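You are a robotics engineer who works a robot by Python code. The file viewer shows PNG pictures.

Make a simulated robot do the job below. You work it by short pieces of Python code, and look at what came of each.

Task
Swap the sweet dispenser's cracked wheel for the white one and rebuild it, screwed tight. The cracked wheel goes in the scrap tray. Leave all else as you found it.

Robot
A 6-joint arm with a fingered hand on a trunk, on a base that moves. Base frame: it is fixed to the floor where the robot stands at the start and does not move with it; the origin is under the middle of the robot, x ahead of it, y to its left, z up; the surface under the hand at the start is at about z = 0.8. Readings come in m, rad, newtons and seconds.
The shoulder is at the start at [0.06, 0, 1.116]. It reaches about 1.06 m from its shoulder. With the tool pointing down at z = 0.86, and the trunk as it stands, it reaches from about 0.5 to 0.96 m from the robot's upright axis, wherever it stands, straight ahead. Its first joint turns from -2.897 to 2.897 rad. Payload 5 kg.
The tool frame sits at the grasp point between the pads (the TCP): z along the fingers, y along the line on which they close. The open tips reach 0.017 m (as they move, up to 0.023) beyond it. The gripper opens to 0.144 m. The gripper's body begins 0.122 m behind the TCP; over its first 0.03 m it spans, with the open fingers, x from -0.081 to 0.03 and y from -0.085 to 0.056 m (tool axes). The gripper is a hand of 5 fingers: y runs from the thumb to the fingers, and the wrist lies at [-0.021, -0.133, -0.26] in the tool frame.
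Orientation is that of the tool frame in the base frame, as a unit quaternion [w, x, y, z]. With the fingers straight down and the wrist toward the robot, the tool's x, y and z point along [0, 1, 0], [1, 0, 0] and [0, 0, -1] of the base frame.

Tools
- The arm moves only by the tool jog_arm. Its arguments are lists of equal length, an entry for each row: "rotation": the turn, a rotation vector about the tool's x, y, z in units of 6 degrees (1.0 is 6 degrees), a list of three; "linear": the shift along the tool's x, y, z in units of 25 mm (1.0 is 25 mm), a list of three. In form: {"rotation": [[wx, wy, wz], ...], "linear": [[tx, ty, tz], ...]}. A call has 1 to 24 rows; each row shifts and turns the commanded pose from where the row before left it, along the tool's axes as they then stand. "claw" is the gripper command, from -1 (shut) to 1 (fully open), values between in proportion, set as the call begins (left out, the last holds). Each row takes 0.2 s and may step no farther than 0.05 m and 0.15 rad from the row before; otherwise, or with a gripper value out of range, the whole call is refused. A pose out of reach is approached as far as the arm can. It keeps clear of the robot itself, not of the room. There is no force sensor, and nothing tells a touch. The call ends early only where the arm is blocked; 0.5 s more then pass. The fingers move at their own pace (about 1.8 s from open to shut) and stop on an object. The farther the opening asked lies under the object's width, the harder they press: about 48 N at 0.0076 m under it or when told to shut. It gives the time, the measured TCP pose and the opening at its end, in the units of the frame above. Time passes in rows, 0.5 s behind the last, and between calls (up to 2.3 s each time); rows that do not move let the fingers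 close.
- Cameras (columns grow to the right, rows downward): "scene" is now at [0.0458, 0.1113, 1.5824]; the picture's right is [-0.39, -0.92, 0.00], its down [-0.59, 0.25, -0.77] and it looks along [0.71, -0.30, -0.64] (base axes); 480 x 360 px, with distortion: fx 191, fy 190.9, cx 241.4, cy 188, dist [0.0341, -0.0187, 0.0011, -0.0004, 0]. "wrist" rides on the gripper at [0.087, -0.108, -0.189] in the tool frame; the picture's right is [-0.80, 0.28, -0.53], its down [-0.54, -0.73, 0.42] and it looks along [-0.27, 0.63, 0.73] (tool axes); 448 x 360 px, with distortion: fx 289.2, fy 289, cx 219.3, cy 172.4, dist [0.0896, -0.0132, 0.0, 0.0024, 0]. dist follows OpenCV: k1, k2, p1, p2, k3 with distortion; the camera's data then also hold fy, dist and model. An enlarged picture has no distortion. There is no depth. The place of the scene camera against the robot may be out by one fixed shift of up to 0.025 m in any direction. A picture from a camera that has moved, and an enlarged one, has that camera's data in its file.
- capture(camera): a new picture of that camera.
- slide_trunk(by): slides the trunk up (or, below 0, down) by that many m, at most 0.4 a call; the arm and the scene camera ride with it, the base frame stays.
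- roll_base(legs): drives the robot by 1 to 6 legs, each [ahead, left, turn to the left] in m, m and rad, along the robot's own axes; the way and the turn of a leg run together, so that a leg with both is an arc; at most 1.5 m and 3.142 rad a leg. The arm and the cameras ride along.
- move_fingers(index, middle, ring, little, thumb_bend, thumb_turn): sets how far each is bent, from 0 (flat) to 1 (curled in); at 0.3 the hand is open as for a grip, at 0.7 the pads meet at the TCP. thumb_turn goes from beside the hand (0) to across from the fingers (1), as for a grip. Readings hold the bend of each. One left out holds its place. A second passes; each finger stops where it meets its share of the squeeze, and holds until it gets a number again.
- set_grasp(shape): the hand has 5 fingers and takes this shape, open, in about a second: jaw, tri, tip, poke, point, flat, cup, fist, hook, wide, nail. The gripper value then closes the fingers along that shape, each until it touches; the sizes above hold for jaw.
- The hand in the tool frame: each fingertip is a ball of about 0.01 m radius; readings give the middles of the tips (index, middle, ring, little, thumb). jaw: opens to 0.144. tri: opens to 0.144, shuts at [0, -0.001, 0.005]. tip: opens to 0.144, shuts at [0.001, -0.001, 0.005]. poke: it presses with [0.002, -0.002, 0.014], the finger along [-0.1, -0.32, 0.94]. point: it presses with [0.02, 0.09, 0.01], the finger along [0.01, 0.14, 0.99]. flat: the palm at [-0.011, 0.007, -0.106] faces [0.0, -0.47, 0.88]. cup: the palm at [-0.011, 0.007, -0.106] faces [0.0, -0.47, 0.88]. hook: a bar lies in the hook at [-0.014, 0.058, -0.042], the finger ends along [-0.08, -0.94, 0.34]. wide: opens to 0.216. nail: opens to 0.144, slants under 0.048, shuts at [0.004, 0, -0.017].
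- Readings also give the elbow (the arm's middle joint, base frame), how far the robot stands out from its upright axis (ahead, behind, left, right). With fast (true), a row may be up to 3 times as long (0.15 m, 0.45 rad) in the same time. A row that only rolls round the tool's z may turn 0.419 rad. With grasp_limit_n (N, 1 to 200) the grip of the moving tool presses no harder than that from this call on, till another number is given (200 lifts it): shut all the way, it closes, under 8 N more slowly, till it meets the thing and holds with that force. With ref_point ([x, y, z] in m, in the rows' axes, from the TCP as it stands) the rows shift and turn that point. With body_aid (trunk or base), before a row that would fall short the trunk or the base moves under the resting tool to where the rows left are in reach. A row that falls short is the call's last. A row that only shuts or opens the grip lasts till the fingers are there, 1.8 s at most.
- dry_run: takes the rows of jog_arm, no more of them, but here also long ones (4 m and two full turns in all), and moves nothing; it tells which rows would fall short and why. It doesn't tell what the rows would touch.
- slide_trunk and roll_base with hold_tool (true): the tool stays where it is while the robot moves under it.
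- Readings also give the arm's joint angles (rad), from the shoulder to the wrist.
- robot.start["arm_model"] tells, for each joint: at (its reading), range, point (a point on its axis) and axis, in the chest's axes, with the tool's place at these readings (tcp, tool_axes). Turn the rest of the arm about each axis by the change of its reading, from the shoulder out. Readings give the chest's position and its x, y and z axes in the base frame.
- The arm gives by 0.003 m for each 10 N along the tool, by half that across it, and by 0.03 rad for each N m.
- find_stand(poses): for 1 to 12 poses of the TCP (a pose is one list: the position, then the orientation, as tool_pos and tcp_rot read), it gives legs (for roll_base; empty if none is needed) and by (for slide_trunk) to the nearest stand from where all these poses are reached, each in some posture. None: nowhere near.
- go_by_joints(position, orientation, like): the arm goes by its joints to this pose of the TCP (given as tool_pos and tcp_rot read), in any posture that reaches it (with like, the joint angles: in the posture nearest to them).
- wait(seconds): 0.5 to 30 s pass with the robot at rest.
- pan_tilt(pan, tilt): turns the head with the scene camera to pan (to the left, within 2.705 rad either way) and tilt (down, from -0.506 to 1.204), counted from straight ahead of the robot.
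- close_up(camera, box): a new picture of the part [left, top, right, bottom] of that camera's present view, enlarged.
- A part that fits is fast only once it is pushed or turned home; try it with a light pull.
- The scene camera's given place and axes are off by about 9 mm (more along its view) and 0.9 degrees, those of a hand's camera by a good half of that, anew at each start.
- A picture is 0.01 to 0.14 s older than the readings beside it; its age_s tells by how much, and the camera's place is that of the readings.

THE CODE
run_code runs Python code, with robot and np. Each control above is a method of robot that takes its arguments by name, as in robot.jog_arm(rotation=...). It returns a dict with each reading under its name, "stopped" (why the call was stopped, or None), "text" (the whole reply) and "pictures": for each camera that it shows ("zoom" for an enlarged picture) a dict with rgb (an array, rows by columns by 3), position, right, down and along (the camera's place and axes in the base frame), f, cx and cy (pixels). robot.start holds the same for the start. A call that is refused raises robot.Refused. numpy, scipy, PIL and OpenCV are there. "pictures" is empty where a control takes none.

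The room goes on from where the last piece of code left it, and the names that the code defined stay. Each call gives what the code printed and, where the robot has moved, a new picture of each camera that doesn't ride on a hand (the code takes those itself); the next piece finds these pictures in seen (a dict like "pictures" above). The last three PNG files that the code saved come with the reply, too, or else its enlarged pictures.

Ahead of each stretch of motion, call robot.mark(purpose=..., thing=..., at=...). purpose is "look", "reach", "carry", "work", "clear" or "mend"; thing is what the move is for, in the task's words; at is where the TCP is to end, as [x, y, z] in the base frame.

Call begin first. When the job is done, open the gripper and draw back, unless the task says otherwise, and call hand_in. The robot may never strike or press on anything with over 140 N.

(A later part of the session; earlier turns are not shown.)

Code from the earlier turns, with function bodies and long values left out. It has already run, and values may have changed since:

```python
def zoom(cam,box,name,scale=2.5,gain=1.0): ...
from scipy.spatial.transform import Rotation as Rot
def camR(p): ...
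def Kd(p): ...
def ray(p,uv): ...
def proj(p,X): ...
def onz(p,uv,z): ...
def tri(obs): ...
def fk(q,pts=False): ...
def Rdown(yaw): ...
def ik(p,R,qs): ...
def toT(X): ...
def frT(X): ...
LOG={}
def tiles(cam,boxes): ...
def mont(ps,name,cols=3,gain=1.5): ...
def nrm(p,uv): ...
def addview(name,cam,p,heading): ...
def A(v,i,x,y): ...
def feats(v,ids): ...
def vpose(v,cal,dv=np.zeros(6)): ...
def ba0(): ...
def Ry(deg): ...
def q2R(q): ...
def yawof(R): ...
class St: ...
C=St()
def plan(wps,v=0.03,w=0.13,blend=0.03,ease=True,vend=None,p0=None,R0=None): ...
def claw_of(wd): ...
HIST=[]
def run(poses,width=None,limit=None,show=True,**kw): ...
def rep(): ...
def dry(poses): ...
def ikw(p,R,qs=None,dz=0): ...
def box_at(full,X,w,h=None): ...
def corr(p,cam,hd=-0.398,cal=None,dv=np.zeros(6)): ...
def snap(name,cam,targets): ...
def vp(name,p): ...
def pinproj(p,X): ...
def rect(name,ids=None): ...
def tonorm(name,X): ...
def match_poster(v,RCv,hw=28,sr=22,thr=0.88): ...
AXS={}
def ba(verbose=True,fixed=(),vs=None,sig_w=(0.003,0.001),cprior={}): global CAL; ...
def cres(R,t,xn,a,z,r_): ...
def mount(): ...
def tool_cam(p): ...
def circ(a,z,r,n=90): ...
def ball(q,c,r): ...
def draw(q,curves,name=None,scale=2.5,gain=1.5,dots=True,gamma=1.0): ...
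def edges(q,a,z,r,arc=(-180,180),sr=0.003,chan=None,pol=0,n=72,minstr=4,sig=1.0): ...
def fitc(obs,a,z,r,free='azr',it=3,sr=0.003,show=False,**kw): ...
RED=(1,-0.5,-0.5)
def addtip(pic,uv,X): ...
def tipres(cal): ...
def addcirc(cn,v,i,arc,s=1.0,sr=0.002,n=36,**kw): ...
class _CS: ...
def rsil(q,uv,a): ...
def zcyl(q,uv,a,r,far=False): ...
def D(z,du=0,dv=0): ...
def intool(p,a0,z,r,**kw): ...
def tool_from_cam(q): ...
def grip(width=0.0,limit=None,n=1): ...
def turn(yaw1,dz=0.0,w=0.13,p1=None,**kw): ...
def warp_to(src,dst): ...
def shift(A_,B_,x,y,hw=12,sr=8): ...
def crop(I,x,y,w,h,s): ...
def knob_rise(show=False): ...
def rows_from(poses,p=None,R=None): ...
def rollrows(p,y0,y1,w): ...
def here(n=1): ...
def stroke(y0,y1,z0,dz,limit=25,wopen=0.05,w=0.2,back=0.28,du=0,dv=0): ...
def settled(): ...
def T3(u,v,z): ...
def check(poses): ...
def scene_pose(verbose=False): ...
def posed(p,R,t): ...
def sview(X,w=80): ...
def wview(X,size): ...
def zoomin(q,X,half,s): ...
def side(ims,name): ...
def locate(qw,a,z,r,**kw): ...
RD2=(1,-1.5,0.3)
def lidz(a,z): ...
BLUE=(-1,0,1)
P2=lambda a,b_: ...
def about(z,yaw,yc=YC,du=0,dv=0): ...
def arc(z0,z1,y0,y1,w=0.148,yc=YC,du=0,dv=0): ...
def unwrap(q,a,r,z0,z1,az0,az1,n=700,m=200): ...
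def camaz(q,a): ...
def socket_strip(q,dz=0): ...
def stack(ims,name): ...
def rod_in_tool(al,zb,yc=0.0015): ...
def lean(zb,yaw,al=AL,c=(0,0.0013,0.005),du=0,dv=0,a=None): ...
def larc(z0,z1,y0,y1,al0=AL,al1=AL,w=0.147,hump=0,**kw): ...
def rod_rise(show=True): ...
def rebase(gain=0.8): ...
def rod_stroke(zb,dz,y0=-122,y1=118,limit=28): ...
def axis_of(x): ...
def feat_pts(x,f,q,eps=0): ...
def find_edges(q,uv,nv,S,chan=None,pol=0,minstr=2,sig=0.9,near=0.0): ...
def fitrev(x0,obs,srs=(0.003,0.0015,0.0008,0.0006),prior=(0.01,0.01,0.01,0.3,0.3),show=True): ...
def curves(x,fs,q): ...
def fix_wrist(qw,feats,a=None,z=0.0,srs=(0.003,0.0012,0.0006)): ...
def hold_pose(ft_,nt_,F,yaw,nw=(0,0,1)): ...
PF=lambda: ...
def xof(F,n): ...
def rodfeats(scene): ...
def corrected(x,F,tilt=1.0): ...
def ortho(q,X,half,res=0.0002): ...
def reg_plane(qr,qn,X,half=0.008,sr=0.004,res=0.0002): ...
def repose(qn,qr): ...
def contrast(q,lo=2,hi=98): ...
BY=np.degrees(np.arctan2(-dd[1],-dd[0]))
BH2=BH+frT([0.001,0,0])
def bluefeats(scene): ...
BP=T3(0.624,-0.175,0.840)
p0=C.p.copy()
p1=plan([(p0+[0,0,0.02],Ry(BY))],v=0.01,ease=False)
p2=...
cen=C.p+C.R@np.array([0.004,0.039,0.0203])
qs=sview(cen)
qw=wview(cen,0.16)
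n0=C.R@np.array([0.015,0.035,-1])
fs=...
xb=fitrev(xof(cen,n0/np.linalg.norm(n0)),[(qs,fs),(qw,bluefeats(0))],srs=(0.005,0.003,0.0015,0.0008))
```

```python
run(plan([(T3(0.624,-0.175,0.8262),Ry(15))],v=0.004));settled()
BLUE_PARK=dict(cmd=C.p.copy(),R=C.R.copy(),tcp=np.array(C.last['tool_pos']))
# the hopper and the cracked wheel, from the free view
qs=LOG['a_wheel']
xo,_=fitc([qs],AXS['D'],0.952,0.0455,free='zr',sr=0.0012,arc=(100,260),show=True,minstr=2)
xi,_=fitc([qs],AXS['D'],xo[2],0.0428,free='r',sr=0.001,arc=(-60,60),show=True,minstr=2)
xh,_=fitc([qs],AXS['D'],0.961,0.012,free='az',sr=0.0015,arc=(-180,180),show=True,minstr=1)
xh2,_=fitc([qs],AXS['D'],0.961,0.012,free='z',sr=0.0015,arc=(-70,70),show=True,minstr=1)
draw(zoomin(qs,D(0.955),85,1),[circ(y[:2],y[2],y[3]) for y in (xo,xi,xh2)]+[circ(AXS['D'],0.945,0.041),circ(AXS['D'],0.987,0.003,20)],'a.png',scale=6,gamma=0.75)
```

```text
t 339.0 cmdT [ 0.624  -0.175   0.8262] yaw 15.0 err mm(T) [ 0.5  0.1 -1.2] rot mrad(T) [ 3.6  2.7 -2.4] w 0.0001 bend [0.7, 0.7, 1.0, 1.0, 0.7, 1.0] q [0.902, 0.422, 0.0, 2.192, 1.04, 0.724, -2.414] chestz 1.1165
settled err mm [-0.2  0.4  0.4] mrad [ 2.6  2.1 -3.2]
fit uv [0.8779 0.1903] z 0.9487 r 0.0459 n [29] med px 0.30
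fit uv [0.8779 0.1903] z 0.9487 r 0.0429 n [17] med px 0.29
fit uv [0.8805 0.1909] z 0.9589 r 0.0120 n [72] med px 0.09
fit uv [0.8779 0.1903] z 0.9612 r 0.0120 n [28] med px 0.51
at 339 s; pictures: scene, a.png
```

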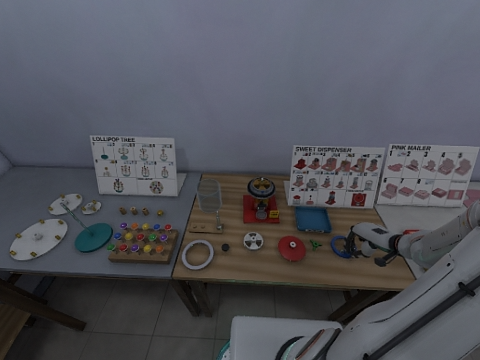

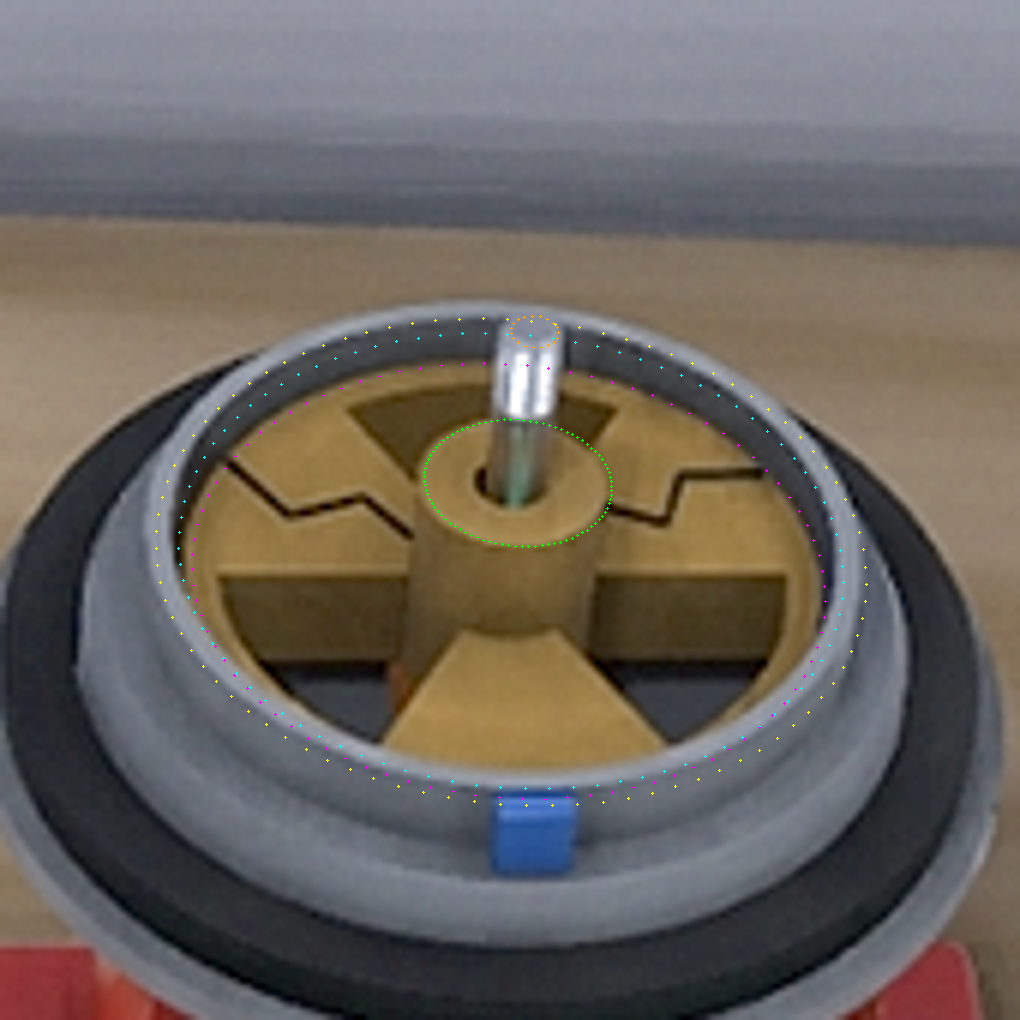

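```python
robot.mark(purpose='clear',thing='blue ring',at=list(C.p+[0,0,0.06]))
grip(0.02)
p0=C.p.copy();WY=70
robot.mark(purpose='reach',thing='cracked wheel',at=list(D(0.9615)))
ps=plan([(p0+[0,0,0.07],Ry(15)),(T3(0.73,0.02,1.02),Ry(42)),about(1.035,WY,0.0013),about(0.99,WY,0.0013)],v=0.04,blend=0.035);check(ps)
run(ps[:3],show=False);run(ps[3:],width=0.034);rebase(0.6);scene_pose()
qs0=LOG['a_wheel']
FHR=[('c',0.952,0.0458,(110,250),dict(chan=(1,1,1),pol=-1,minstr=3)),('c',0.952,0.043,(110,250),dict(chan=(1,1,1),pol=1,minstr=3)),('c',0.952,0.043,(-50,50),dict(chan=(-1,0,1),pol=1,minstr=3))]
for f in FHR:
    x=fitrev(np.r_[AXS['D'],0,0,0],[(qs0,[f])],srs=(0.0015,0.0008),prior=(1e-5,1e-5,0.003,1e-5,1e-5))
qs=sview(D(0.97));qw=wview(D(0.95),0.15)
xq=np.r_[AXS['D'],0,0,0]
side([draw(zoomin(qs,D(0.975),85,1),[circ(AXS['D'],0.952,0.0458),circ(AXS['D'],0.952,0.043)],scale=4,gamma=0.75),draw(qw,[circ(AXS['D'],0.952,0.0458),circ(AXS['D'],0.952,0.043),circ(AXS['D'],0.961,0.012),circ(AXS['D'],0.987,0.003,20),circ(AXS['D'],0.9283,0.0641),circ(AXS['D'],0.9204,0.0679)],scale=1.9,gamma=0.75)],'a.png')
draw(zoomin(sview(BLUE_PARK['cmd']),BLUE_PARK['cmd']+frT([0.03,0,0]),100,1),[],'b.png',scale=3)
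```

```text
t 340.5 cmdT [ 0.624  -0.175   0.8262] yaw 15.0 err mm(T) [ 0.6  0.  -0.9] rot mrad(T) [ 1.8  3.6 -2.4] w 0.0237 bend [0.62, 0.65, 0.95, 0.96, 0.64, 1.0] q [0.902, 0.422, 0.0, 2.19, 1.04, 0.724, -2.414] chestz 1.1165
rows 17 ik err 0.0000 lo [ 0.07  0.1   0.    1.41  0.33  0.74 -2.37] hi [ 0.9   0.58  0.    2.2   0.99  1.31 -1.91]
t 345.4 cmdT [0.8775 0.189  0.99  ] yaw 70.0 err mm(T) [ 0.2 -0.4 -0.6] rot mrad(T) [-2.1  3.9 -1.7] w 0.0344 bend [0.6, 0.6, 0.95, 0.96, 0.6, 1.0] q [0.075, 0.579, 0.0, 1.433, 0.38, 1.246, -1.981] chestz 1.1152
rebase mm [ 0.3  0.1 -0.2]
origin [ 0.8779  0.1903 -0.0002] axis(T) [0. 0. 1.] sd mm/mrad [0.  0.  0.2 0.  0. ] [(24, 0.61)]
origin [ 0.8779  0.1903 -0.0006] axis(T) [0. 0. 1.] sd mm/mrad [0.  0.  0.2 0.  0. ] [(23, 0.7)]
origin [ 0.8779  0.1903 -0.0003] axis(T) [0. 0. 1.] sd mm/mrad [0.  0.  0.2 0.  0. ] [(17, 0.5)]
at 345 s; pictures: scene, a.png, b.png
```

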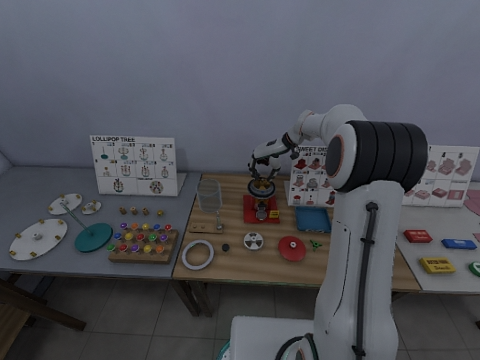

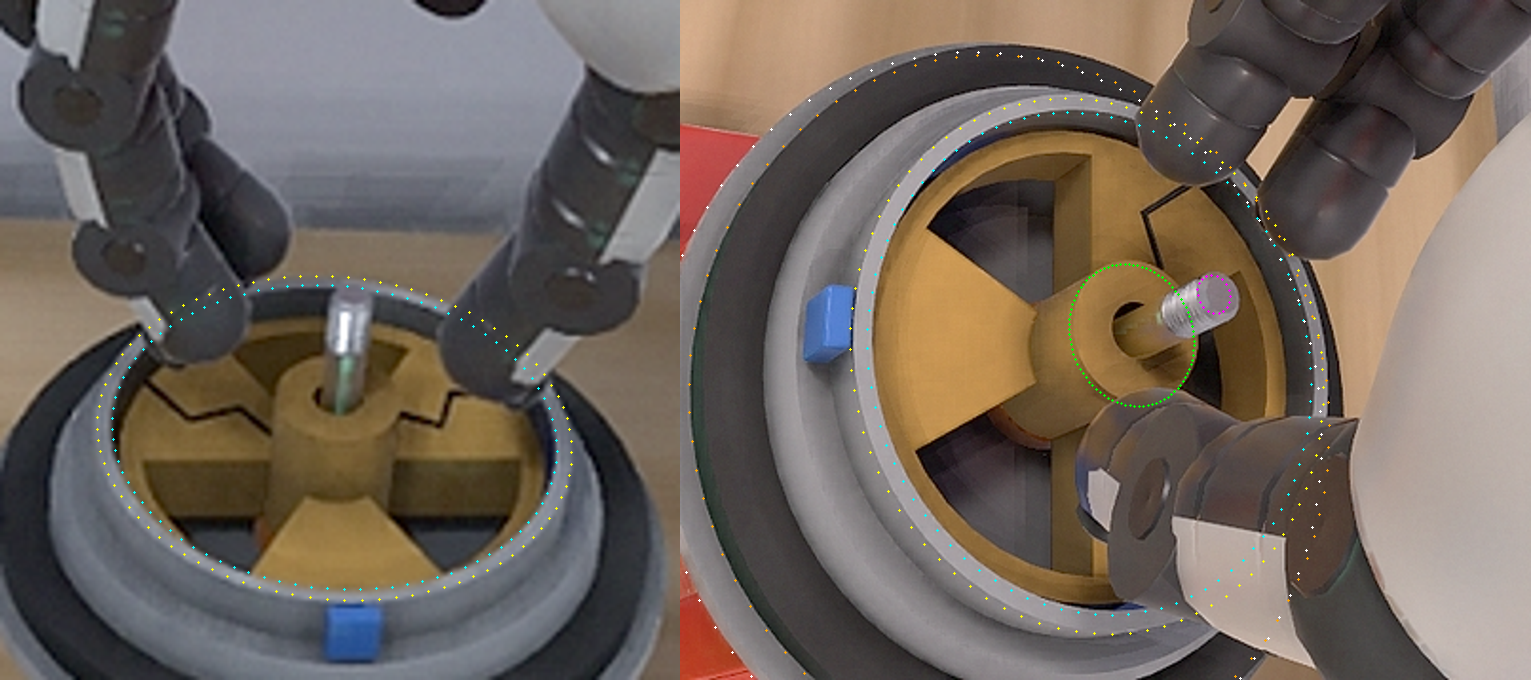

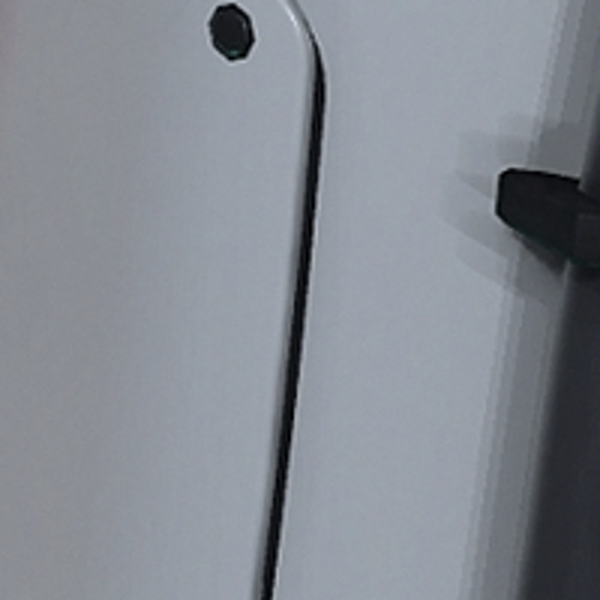

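```python
WG=about(0.961,WY,0.0013)
run(plan([WG],v=0.009),show=False)
run(here(4),width=0.013,limit=14);print(np.array(C.last['fingertips'])[[0,1,4]])
TRAY=T3(0.795,-0.052,0.84)
robot.mark(purpose='carry',thing='cracked wheel',at=list(TRAY))
run(plan([(WG[0]+[0,0,0.012],WG[1])],v=0.004));settled()
A2=sview(D(0.96));qw=wview(D(0.96),0.13)
side([draw(zoomin(A2,D(0.96),80,1),[],scale=4,gamma=0.75),draw(qw,[],scale=1.8,gamma=0.75)],'a.png')
```

```text
t 348.3 cmdT [0.8775 0.189  0.961 ] yaw 70.0 err mm(T) [ 0.2 -0.9  0.3] rot mrad(T) [ 1.9  4.  -3.5] w 0.0194 bend [0.67, 0.67, 1.0, 1.0, 0.65, 1.0] q [0.077, 0.609, 0.0, 1.459, 0.419, 1.197, -2.009] chestz 1.1152
[[ 0.0121  0.0166  0.0049]
 [-0.013   0.0165  0.0043]
 [ 0.0006 -0.017   0.0032]]
t 349.5 cmdT [0.8775 0.189  0.973 ] yaw 70.0 err mm(T) [-1.2 -0.7 -2.3] rot mrad(T) [-2.2  5.9  0.2] w 0.0183 bend [0.67, 0.66, 1.0, 1.0, 0.65, 1.0] q [0.075, 0.595, 0.0, 1.454, 0.405, 1.213, -1.998] chestz 1.1151
settled err mm [ 0.2 -1.3 -2.9] mrad [-2.   5.1 -3.1]
at 350 s; pictures: scene, a.png
```

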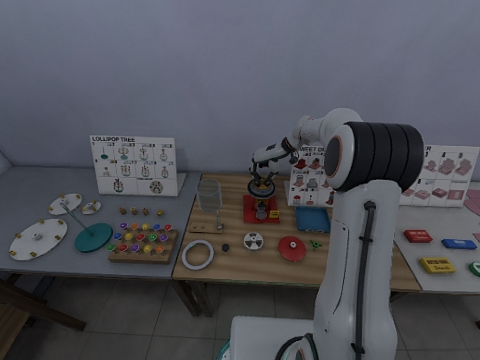

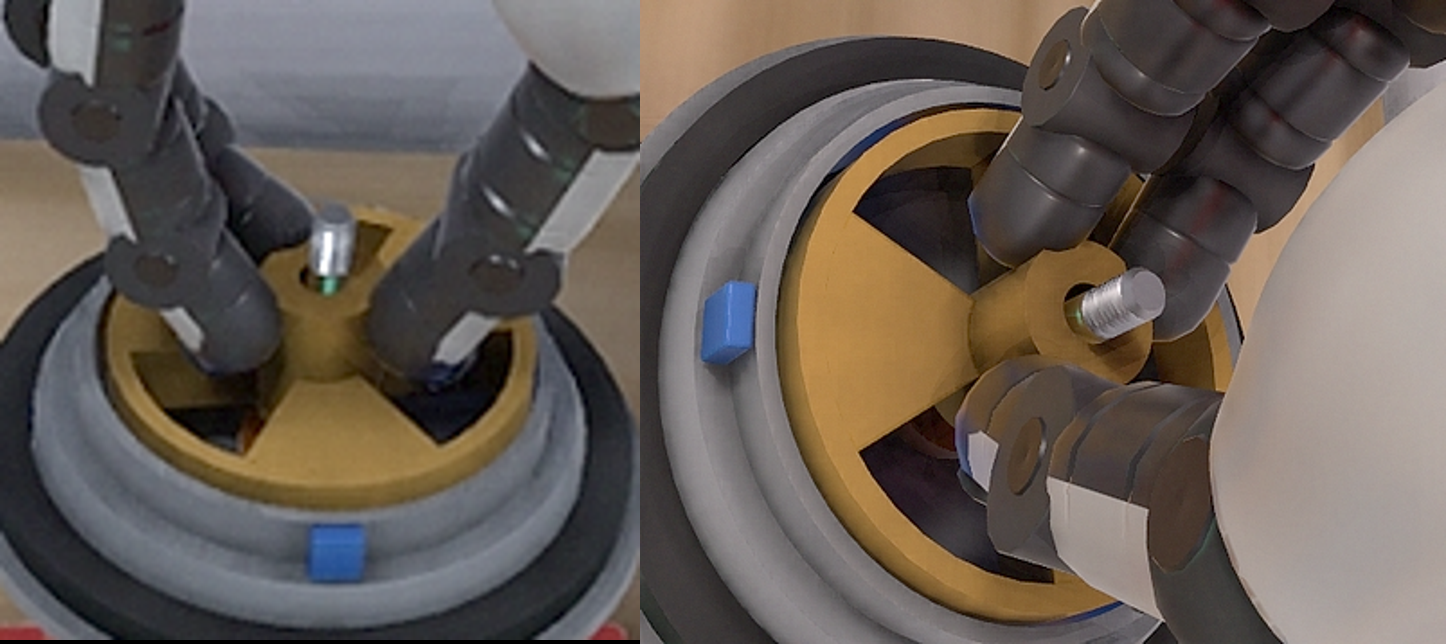

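```python
import inspect
print(toT(C.p), yawof(C.R))
print([k for k in LOG.keys()])
```

```text
[0.8775 0.189  0.973 ] 70.0
['s0', 'w0', 's1', 'w1', 'w2', 'w3', 'w4', 'w5', 'w6', 'w7', 'w8', 'w9', 's2', 'w10', 's3', 'a_open', 'a_globe', 'a_rod', 'a_ag', 'a_blue', 'a_wheel']
at 350 s; pictures: none, as the robot has not moved
```

```python
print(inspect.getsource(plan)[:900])
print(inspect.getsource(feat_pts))
scene_pose()
qs=sview(D(0.955),60); qw=wview(D(0.955),0.14)
side([draw(qs,[],scale=2,gain=1.2,gamma=0.8),draw(qw,[],scale=2,gain=1.3,gamma=0.8)],'a.png')
settled(); rep()
```

```text
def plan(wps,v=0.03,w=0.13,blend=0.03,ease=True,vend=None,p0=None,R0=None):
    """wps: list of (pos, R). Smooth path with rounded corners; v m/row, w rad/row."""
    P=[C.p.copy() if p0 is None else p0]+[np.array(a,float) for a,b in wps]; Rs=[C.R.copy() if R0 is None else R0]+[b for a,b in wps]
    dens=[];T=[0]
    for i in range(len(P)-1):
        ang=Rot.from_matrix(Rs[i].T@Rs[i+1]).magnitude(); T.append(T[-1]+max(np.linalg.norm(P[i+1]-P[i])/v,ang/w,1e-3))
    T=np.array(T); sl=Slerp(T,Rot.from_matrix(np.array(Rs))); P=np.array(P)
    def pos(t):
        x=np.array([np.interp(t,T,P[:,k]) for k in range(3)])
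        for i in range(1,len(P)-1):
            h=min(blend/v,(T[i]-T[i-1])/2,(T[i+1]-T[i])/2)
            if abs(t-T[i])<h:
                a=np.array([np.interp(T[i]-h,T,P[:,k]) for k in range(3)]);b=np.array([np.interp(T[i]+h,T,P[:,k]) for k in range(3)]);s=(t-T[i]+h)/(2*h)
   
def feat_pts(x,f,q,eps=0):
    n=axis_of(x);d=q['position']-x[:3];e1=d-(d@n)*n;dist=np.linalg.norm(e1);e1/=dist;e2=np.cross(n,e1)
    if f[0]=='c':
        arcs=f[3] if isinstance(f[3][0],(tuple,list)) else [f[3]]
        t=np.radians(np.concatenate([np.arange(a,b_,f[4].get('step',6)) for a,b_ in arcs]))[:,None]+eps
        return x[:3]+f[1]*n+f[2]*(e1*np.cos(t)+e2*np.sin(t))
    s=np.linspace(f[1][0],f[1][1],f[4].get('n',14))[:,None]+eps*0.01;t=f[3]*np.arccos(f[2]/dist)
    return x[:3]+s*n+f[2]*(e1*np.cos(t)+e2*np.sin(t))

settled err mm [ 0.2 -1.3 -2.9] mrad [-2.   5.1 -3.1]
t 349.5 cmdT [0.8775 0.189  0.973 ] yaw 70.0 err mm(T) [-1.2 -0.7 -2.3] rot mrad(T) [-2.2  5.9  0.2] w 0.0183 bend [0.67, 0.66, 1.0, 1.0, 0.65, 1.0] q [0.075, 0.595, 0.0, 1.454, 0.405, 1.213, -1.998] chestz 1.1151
at 350 s; pictures: a.png
```

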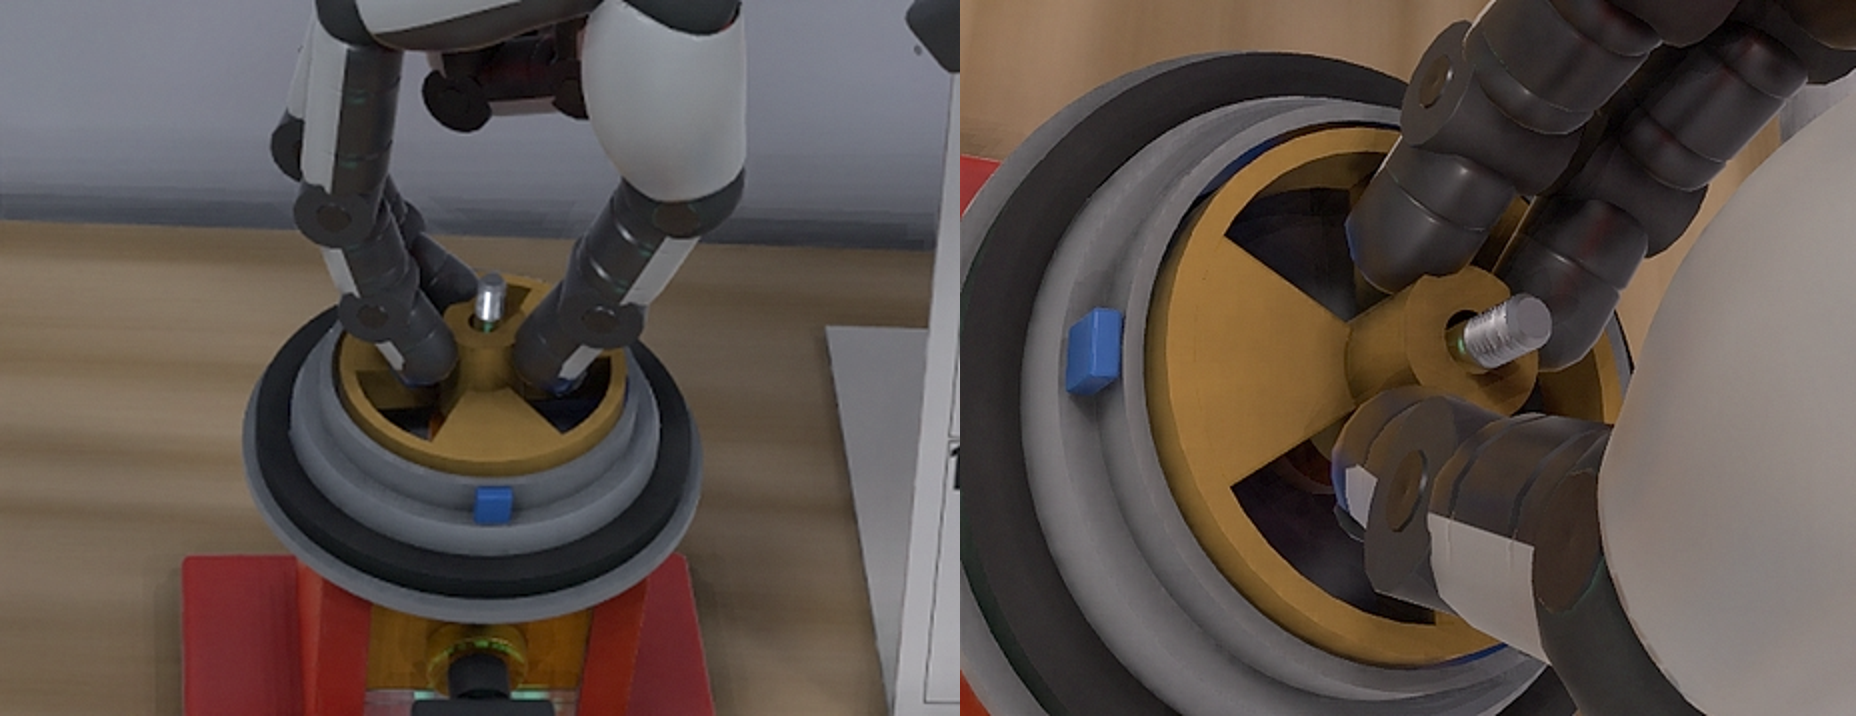

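```python
qs=sview(D(0.972),24); qw=wview(D(0.972),0.05)
side([draw(qs,[],scale=2,gain=1.3,gamma=0.8),draw(qw,[],scale=2,gain=1.4,gamma=0.8)],'a.png')
for h in HIST[-5:]:
    print(toT(h[0]),np.round(toT(np.array(h[2]['tool_pos'])-h[0])*1e3,1),h[2]['width'],h[2]['t'])
```

```text
[ 0.6346 -0.1555  0.9078] [-0.4  0.8  0. ] 0.021 341.6
[0.8775 0.189  0.99  ] [ 0.2 -0.4 -0.6] 0.0344 345.4
[0.8775 0.189  0.961 ] [1.  0.6 0.4] 0.0344 346.6
[0.8775 0.189  0.961 ] [ 0.2 -0.9  0.3] 0.0194 348.3
[0.8775 0.189  0.973 ] [-1.2 -0.7 -2.3] 0.0183 349.5
at 350 s; pictures: a.png
```

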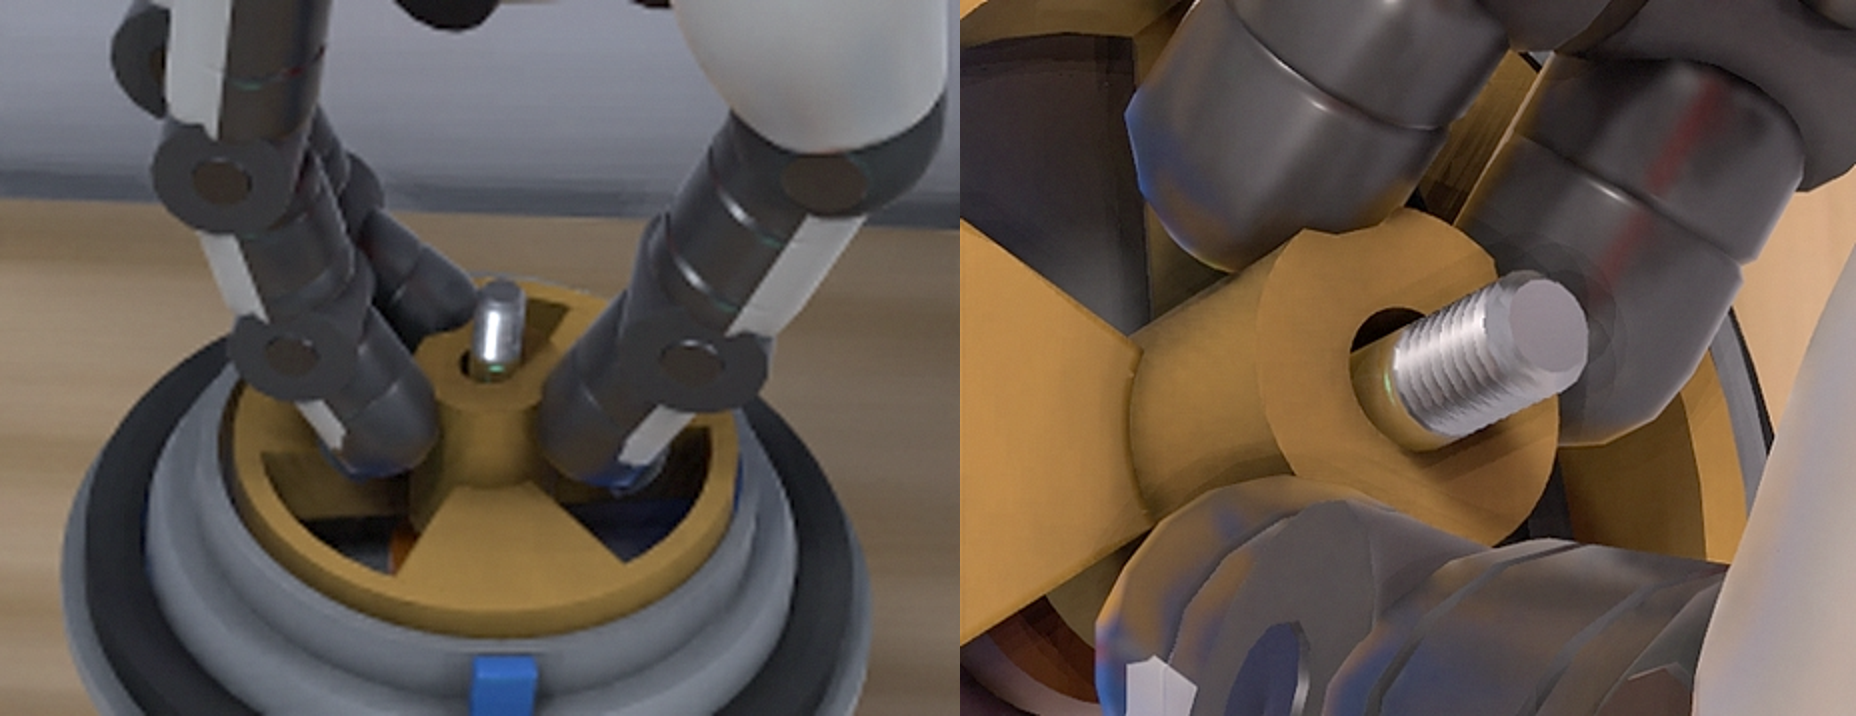

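```python
print(FHR, RED, RD2, BLUE)
qs=sview(D(0.955),50); qw=wview(D(0.955),0.13)
qw2=fix_wrist(qw,FHR)
OCH=np.array([0.7,0.2,-0.9])
```

```text
[('c', 0.952, 0.0458, (110, 250), {'chan': (1, 1, 1), 'pol': -1, 'minstr': 3}), ('c', 0.952, 0.043, (110, 250), {'chan': (1, 1, 1), 'pol': 1, 'minstr': 3}), ('c', 0.952, 0.043, (-50, 50), {'chan': (-1, 0, 1), 'pol': 1, 'minstr': 3})] (1, -0.5, -0.5) (1, -1.5, 0.3) (-1, 0, 1)
wrist shift mm [-0.9 -0.4  1. ]
at 350 s; pictures: 616_zoom.png, 618_zoom.png
```

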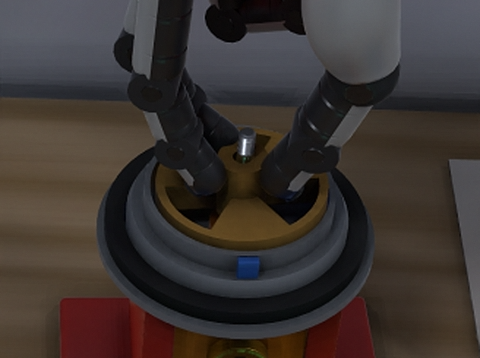

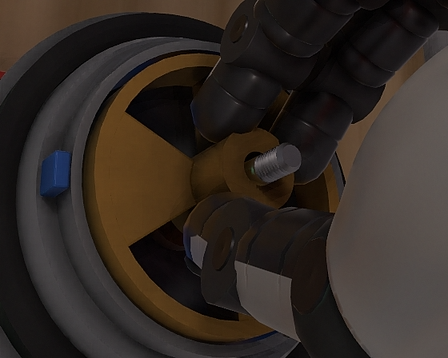

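```python
fs=[('c',-0.016,0.041,[(-95,95)],dict(minstr=1.5)),('c',-0.016,0.036,[(-100,-45),(45,100)],dict(minstr=1.5)),('c',0,0.012,[(-50,50)],dict(minstr=1,step=10))]
fw=[('c',-0.016,0.041,[(-130,30)],dict(minstr=1.5)),('c',-0.016,0.036,[(-130,-95),(-15,30)],dict(minstr=1.5)),('c',0,0.012,[(-100,-20),(50,100)],dict(minstr=1,step=10)),('c',0,0.0047,[(-150,30)],dict(minstr=1,step=15))]
x=fitrev(np.r_[D(0.970),0,0],[(qs,fs),(qw2,fw)],srs=(0.0015,0.001,0.0006))
side([draw(qs,curves(x,fs,qs),scale=2,gain=1.5,gamma=0.8),draw(qw2,curves(x,fw,qw2),scale=2,gain=1.5,gamma=0.8)],'a.png')
```

```text
origin [0.8788 0.1903 0.9695] axis(T) [0.048  0.0248 0.9985] sd mm/mrad [0.1 0.  0.2 4.4 5.4] [(32, 0.24), (15, 1.05), (8, 1.16), (25, 0.22), (2, 1.39), (9, 0.92), (9, 1.56)]
at 350 s; pictures: a.png
```

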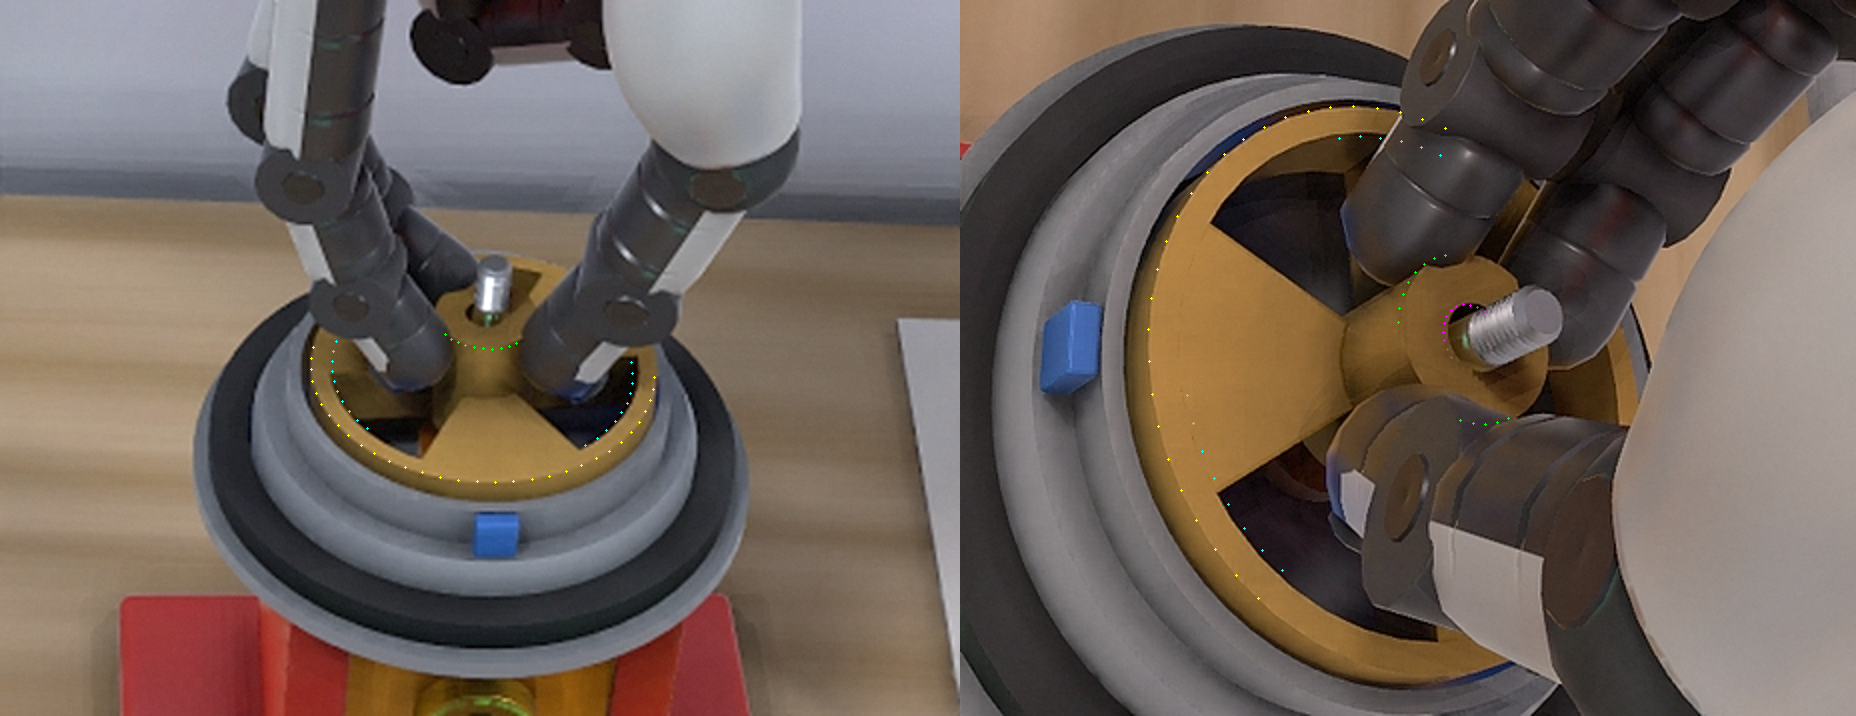

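```python
robot.mark(purpose='carry',thing='cracked wheel',at=list(map(float,TRAY)))
p,R=corrected(x,D(0.9695),tilt=0.4)
print(toT(p))
p0=C.p+frT([-0.001,-0.0006,0])
run([(p0+[0,0,0.002],R),(p0+[0,0,0.007],R),(p0+[0,0,0.013],R)])
qs=sview(D(0.965),50); qw=wview(D(0.965),0.13)
qw2=fix_wrist(qw,FHR)
x=fitrev(np.r_[D(0.983),0.0,0],[(qs,fs),(qw2,fw)],srs=(0.003,0.0015,0.001,0.0006))
side([draw(qs,curves(x,fs,qs),scale=2,gain=1.5,gamma=0.8),draw(qw2,curves(x,fw,qw2),scale=2,gain=1.5,gamma=0.8)],'a.png')
```

```text
[0.8765 0.189  0.9729]
t 350.5 cmdT [0.8765 0.1884 0.986 ] yaw 70.0 err mm(T) [ 0.  -0.2 -1.3] rot mrad(T) [-3.5  5.4 -1.7] w 0.0168 bend [0.67, 0.66, 1.0, 1.0, 0.66, 1.0] q [0.08, 0.567, 0.0, 1.466, 0.412, 1.218, -2.007] chestz 1.1151
wrist shift mm [-0.2 -0.9  0.4]
origin [0.8775 0.1907 0.9847] axis(T) [0.0036 0.0085 1.    ] sd mm/mrad [0.1 0.1 0.2 4.2 4.8] [(27, 0.24), (9, 1.18), (9, 0.25), (26, 0.16), (2, 2.17), (8, 1.29), (11, 1.38)]
at 350 s; pictures: scene, a.png
```

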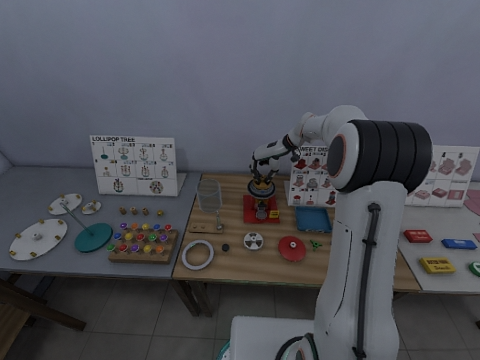

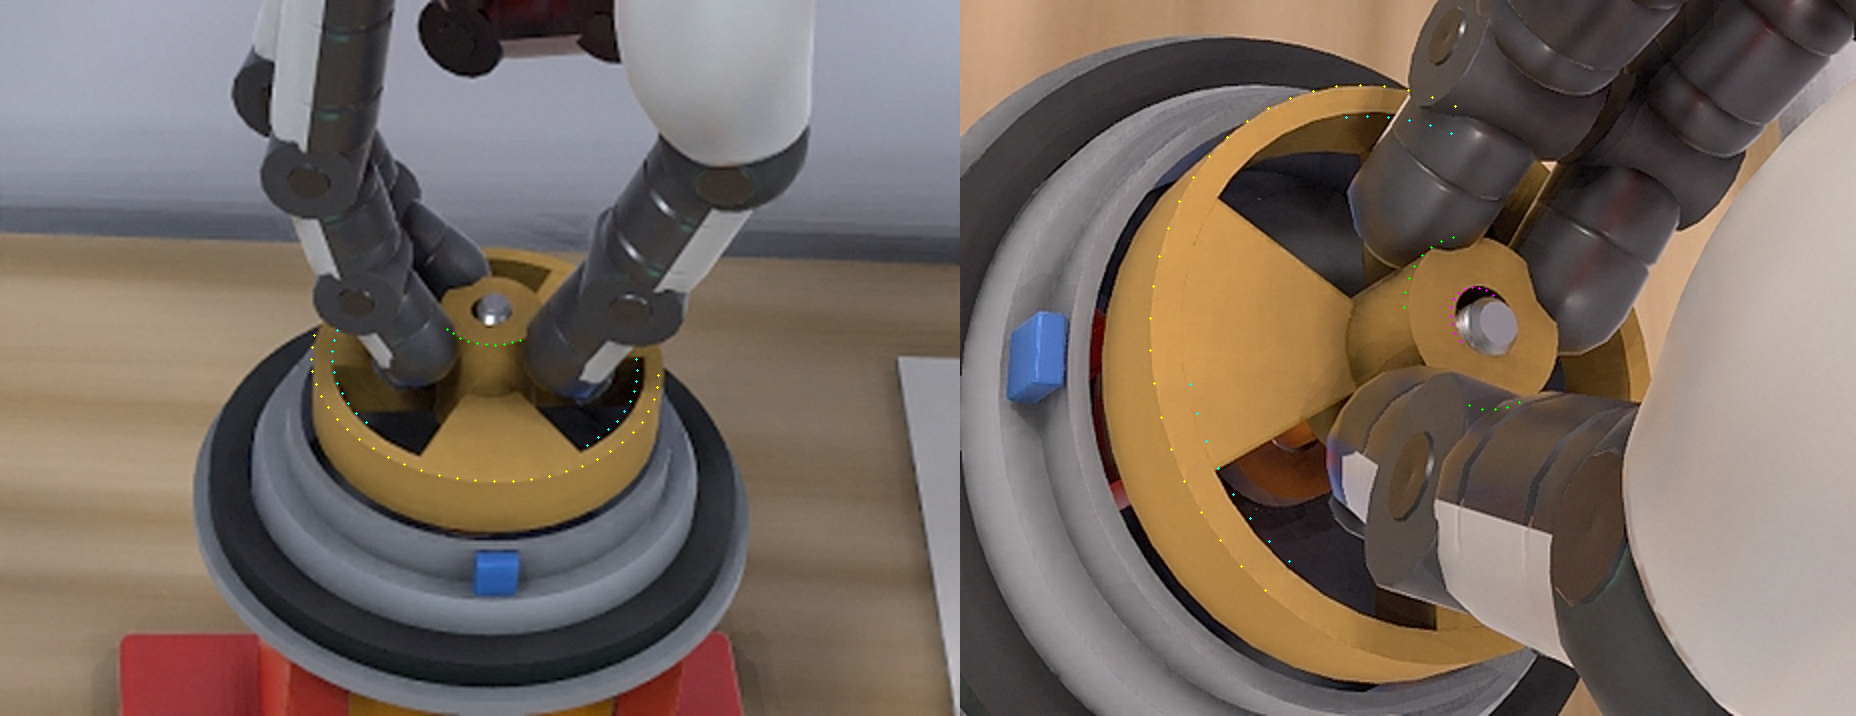

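```python
Rw=C.R.copy(); dRw=Rw@Ry(70).T
R60=Rot.from_rotvec([0,0,np.radians(-10)]).as_matrix()@Rw
run([(C.p+[0,0,d],Rw) for d in (0.005,0.013,0.022,0.032)]+plan([(C.p+[0,0,0.066],Rw),(T3(0.81,0.04,1.04),R60),(T3(0.795,-0.052,0.93),R60),(T3(0.795,-0.052,0.86),R60)],p0=C.p+[0,0,0.032],R0=Rw,v=0.03,blend=0.025))
qs=sview(C.p-[0,0,0.02],70); qw=wview(C.p-[0,0,0.03],0.2); qd=sview(D(0.95),45)
side([draw(qs,[],scale=1.5,gain=1.5,gamma=0.8),draw(qw,[],scale=1.5,gain=1.5,gamma=0.8),draw(qd,[],scale=1.5,gain=1.5,gamma=0.8)],'a.png')
```

```text
t 355.4 cmdT [ 0.795 -0.052  0.86 ] yaw 60.0 err mm(T) [ 1.8 -0.2  0. ] rot mrad(T) [0.6 6.2 4.5] w 0.0173 bend [0.66, 0.66, 1.0, 1.0, 0.66, 1.0] q [0.51, 0.665, 0.0, 1.656, 0.506, 1.159, -2.405] chestz 1.1155
at 355 s; pictures: scene
```

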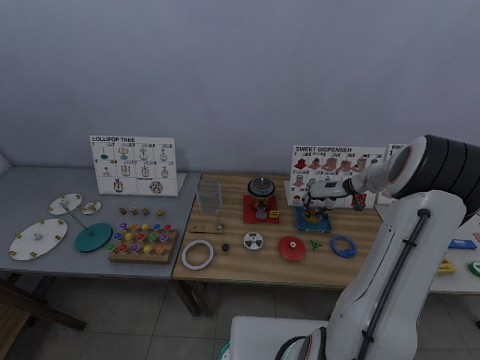

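View a.png

```text
The path a.png is not an absolute path, it should start with `/`. Maybe you meant /a.png?
```

```python
side([draw(qs,[],scale=1.4,gain=1.5,gamma=0.8),draw(qw,[],scale=1.4,gain=1.5,gamma=0.8),draw(qd,[],scale=1.4,gain=1.5,gamma=0.8)],'b.png')
```

```text
at 355 s; pictures: b.png
```

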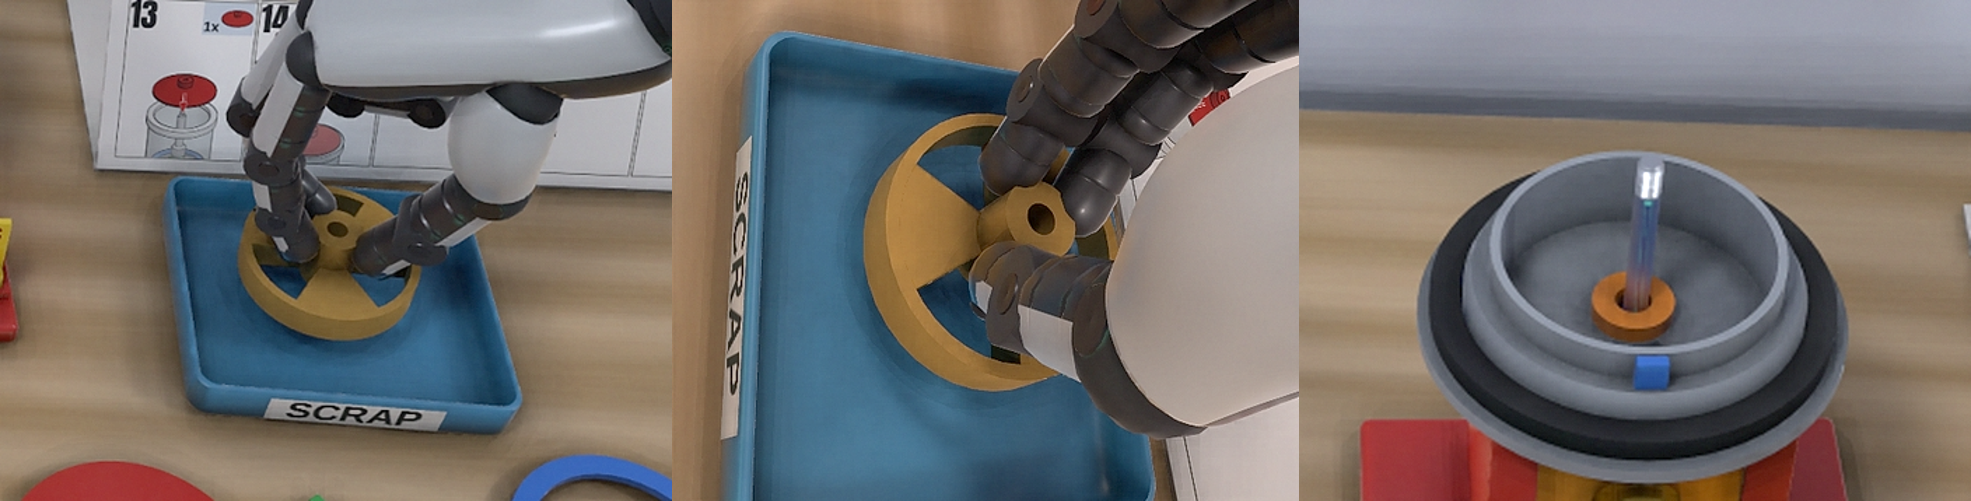

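```python
LOG['a_empty']=qd
fs0=[('c',-0.016,0.041,[(-95,95)],dict(minstr=1.5)),('c',-0.032,0.041,[(-60,60)],dict(minstr=1.5))]
fw0=[('c',-0.016,0.041,[(-130,30)],dict(minstr=1.5)),('c',-0.032,0.041,[(-70,30)],dict(minstr=1.5))]
x=fitrev(np.r_[C.p+C.R@np.array([0,0.0013,0.001]),0,0],[(qs,fs0),(qw,fw0)],srs=(0.003,0.0015,0.001,0.0006))
side([draw(qs,curves(x,fs0,qs),scale=2,gain=1.5,gamma=0.8),draw(qw,curves(x,fw0,qw),scale=2,gain=1.5,gamma=0.8)],'a.png')
dz=x[2]-0.032-0.804
print(dz)
run([(C.p-[0,0,dz*s],C.R.copy()) for s in (0.35,0.7,0.92,1.0)])
```

```text
origin [ 0.7967 -0.0485  0.8597] axis(T) [0.0017 0.0562 0.9984] sd mm/mrad [0.1 0.1 0.2 4.9 4.1] [(28, 0.29), (20, 0.26), (27, 0.19), (17, 0.14)]
0.02369934880914426
t 356.4 cmdT [ 0.795  -0.052   0.8363] yaw 60.0 err mm(T) [ 0.6 -0.7  0.8] rot mrad(T) [0.6 6.2 4.5] w 0.0173 bend [0.66, 0.66, 1.0, 1.0, 0.66, 1.0] q [0.51, 0.705, 0.0, 1.655, 0.536, 1.127, -2.429] chestz 1.1156
at 356 s; pictures: scene, a.png
```

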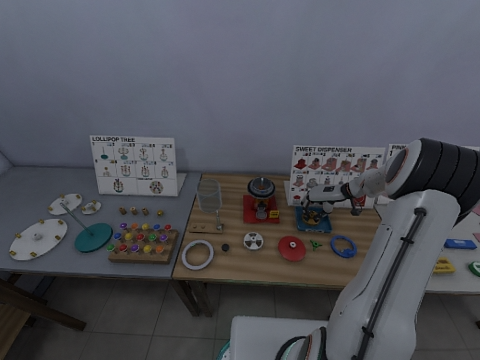

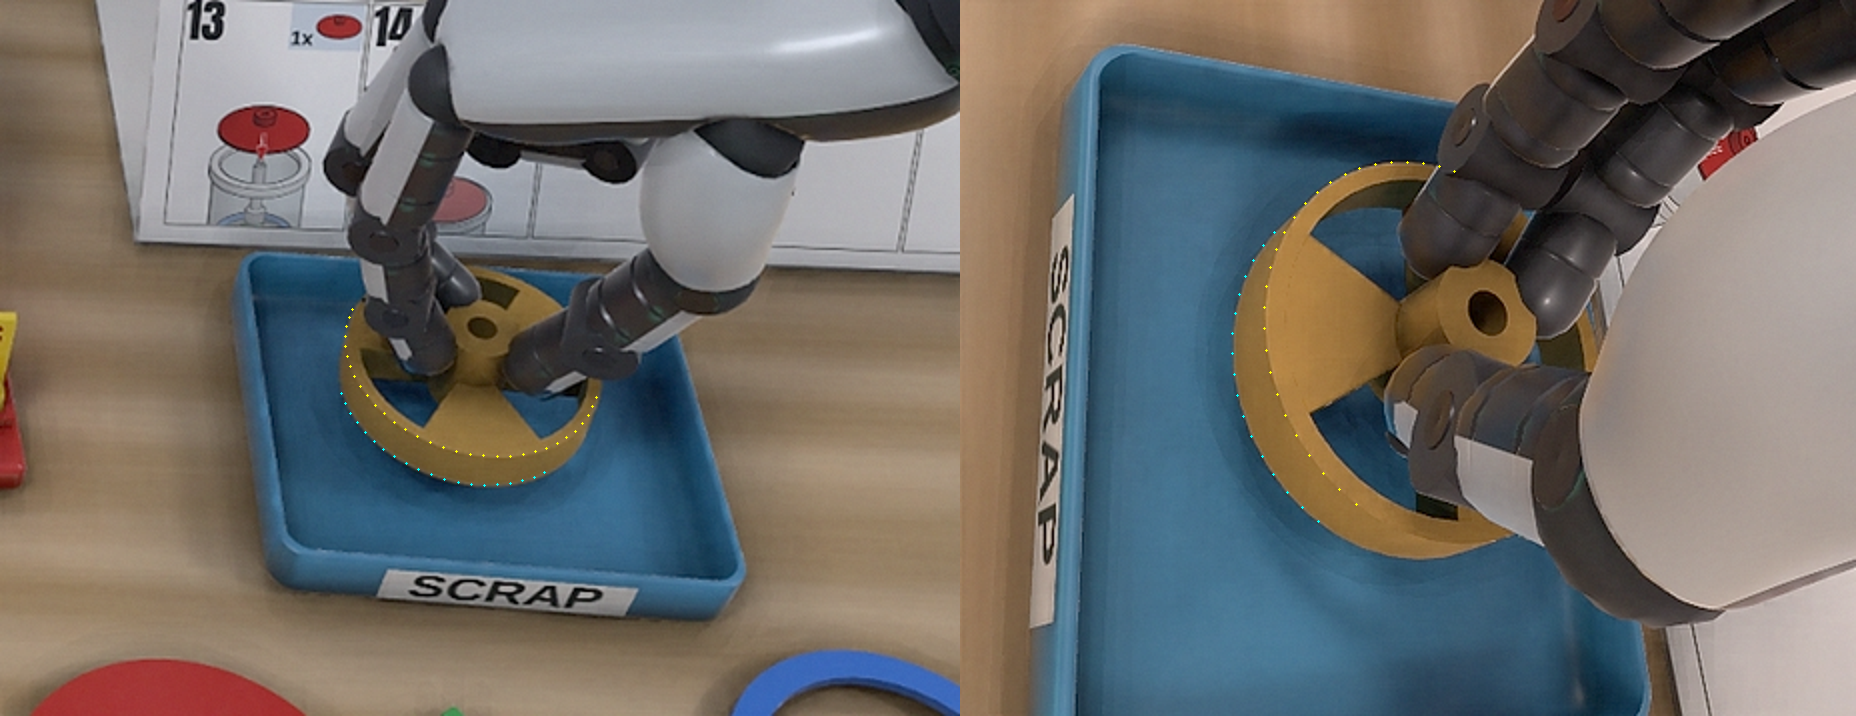

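```python
qs=sview(C.p-[0,0,0.02],60); qw=wview(C.p-[0,0,0.02],0.16)
x=fitrev(np.r_[C.p+C.R@np.array([0,0.0025,0.001]),0,0],[(qs,fs0),(qw,fw0)],srs=(0.003,0.0015,0.001,0.0006))
settled()
side([draw(qs,curves(x,fs0,qs),scale=2,gain=1.5,gamma=0.8),draw(qw,curves(x,fw0,qw),scale=2,gain=1.5,gamma=0.8)],'a.png')
```

```text
origin [ 0.7974 -0.0496  0.8357] axis(T) [0.0075 0.0246 0.9997] sd mm/mrad [0.1 0.1 0.2 4.7 4.2] [(28, 0.18), (19, 0.43), (25, 0.29), (17, 0.23)]
settled err mm [ 0.3 -1.1 -0. ] mrad [0.2 8.1 1.5]
at 356 s; pictures: a.png
```

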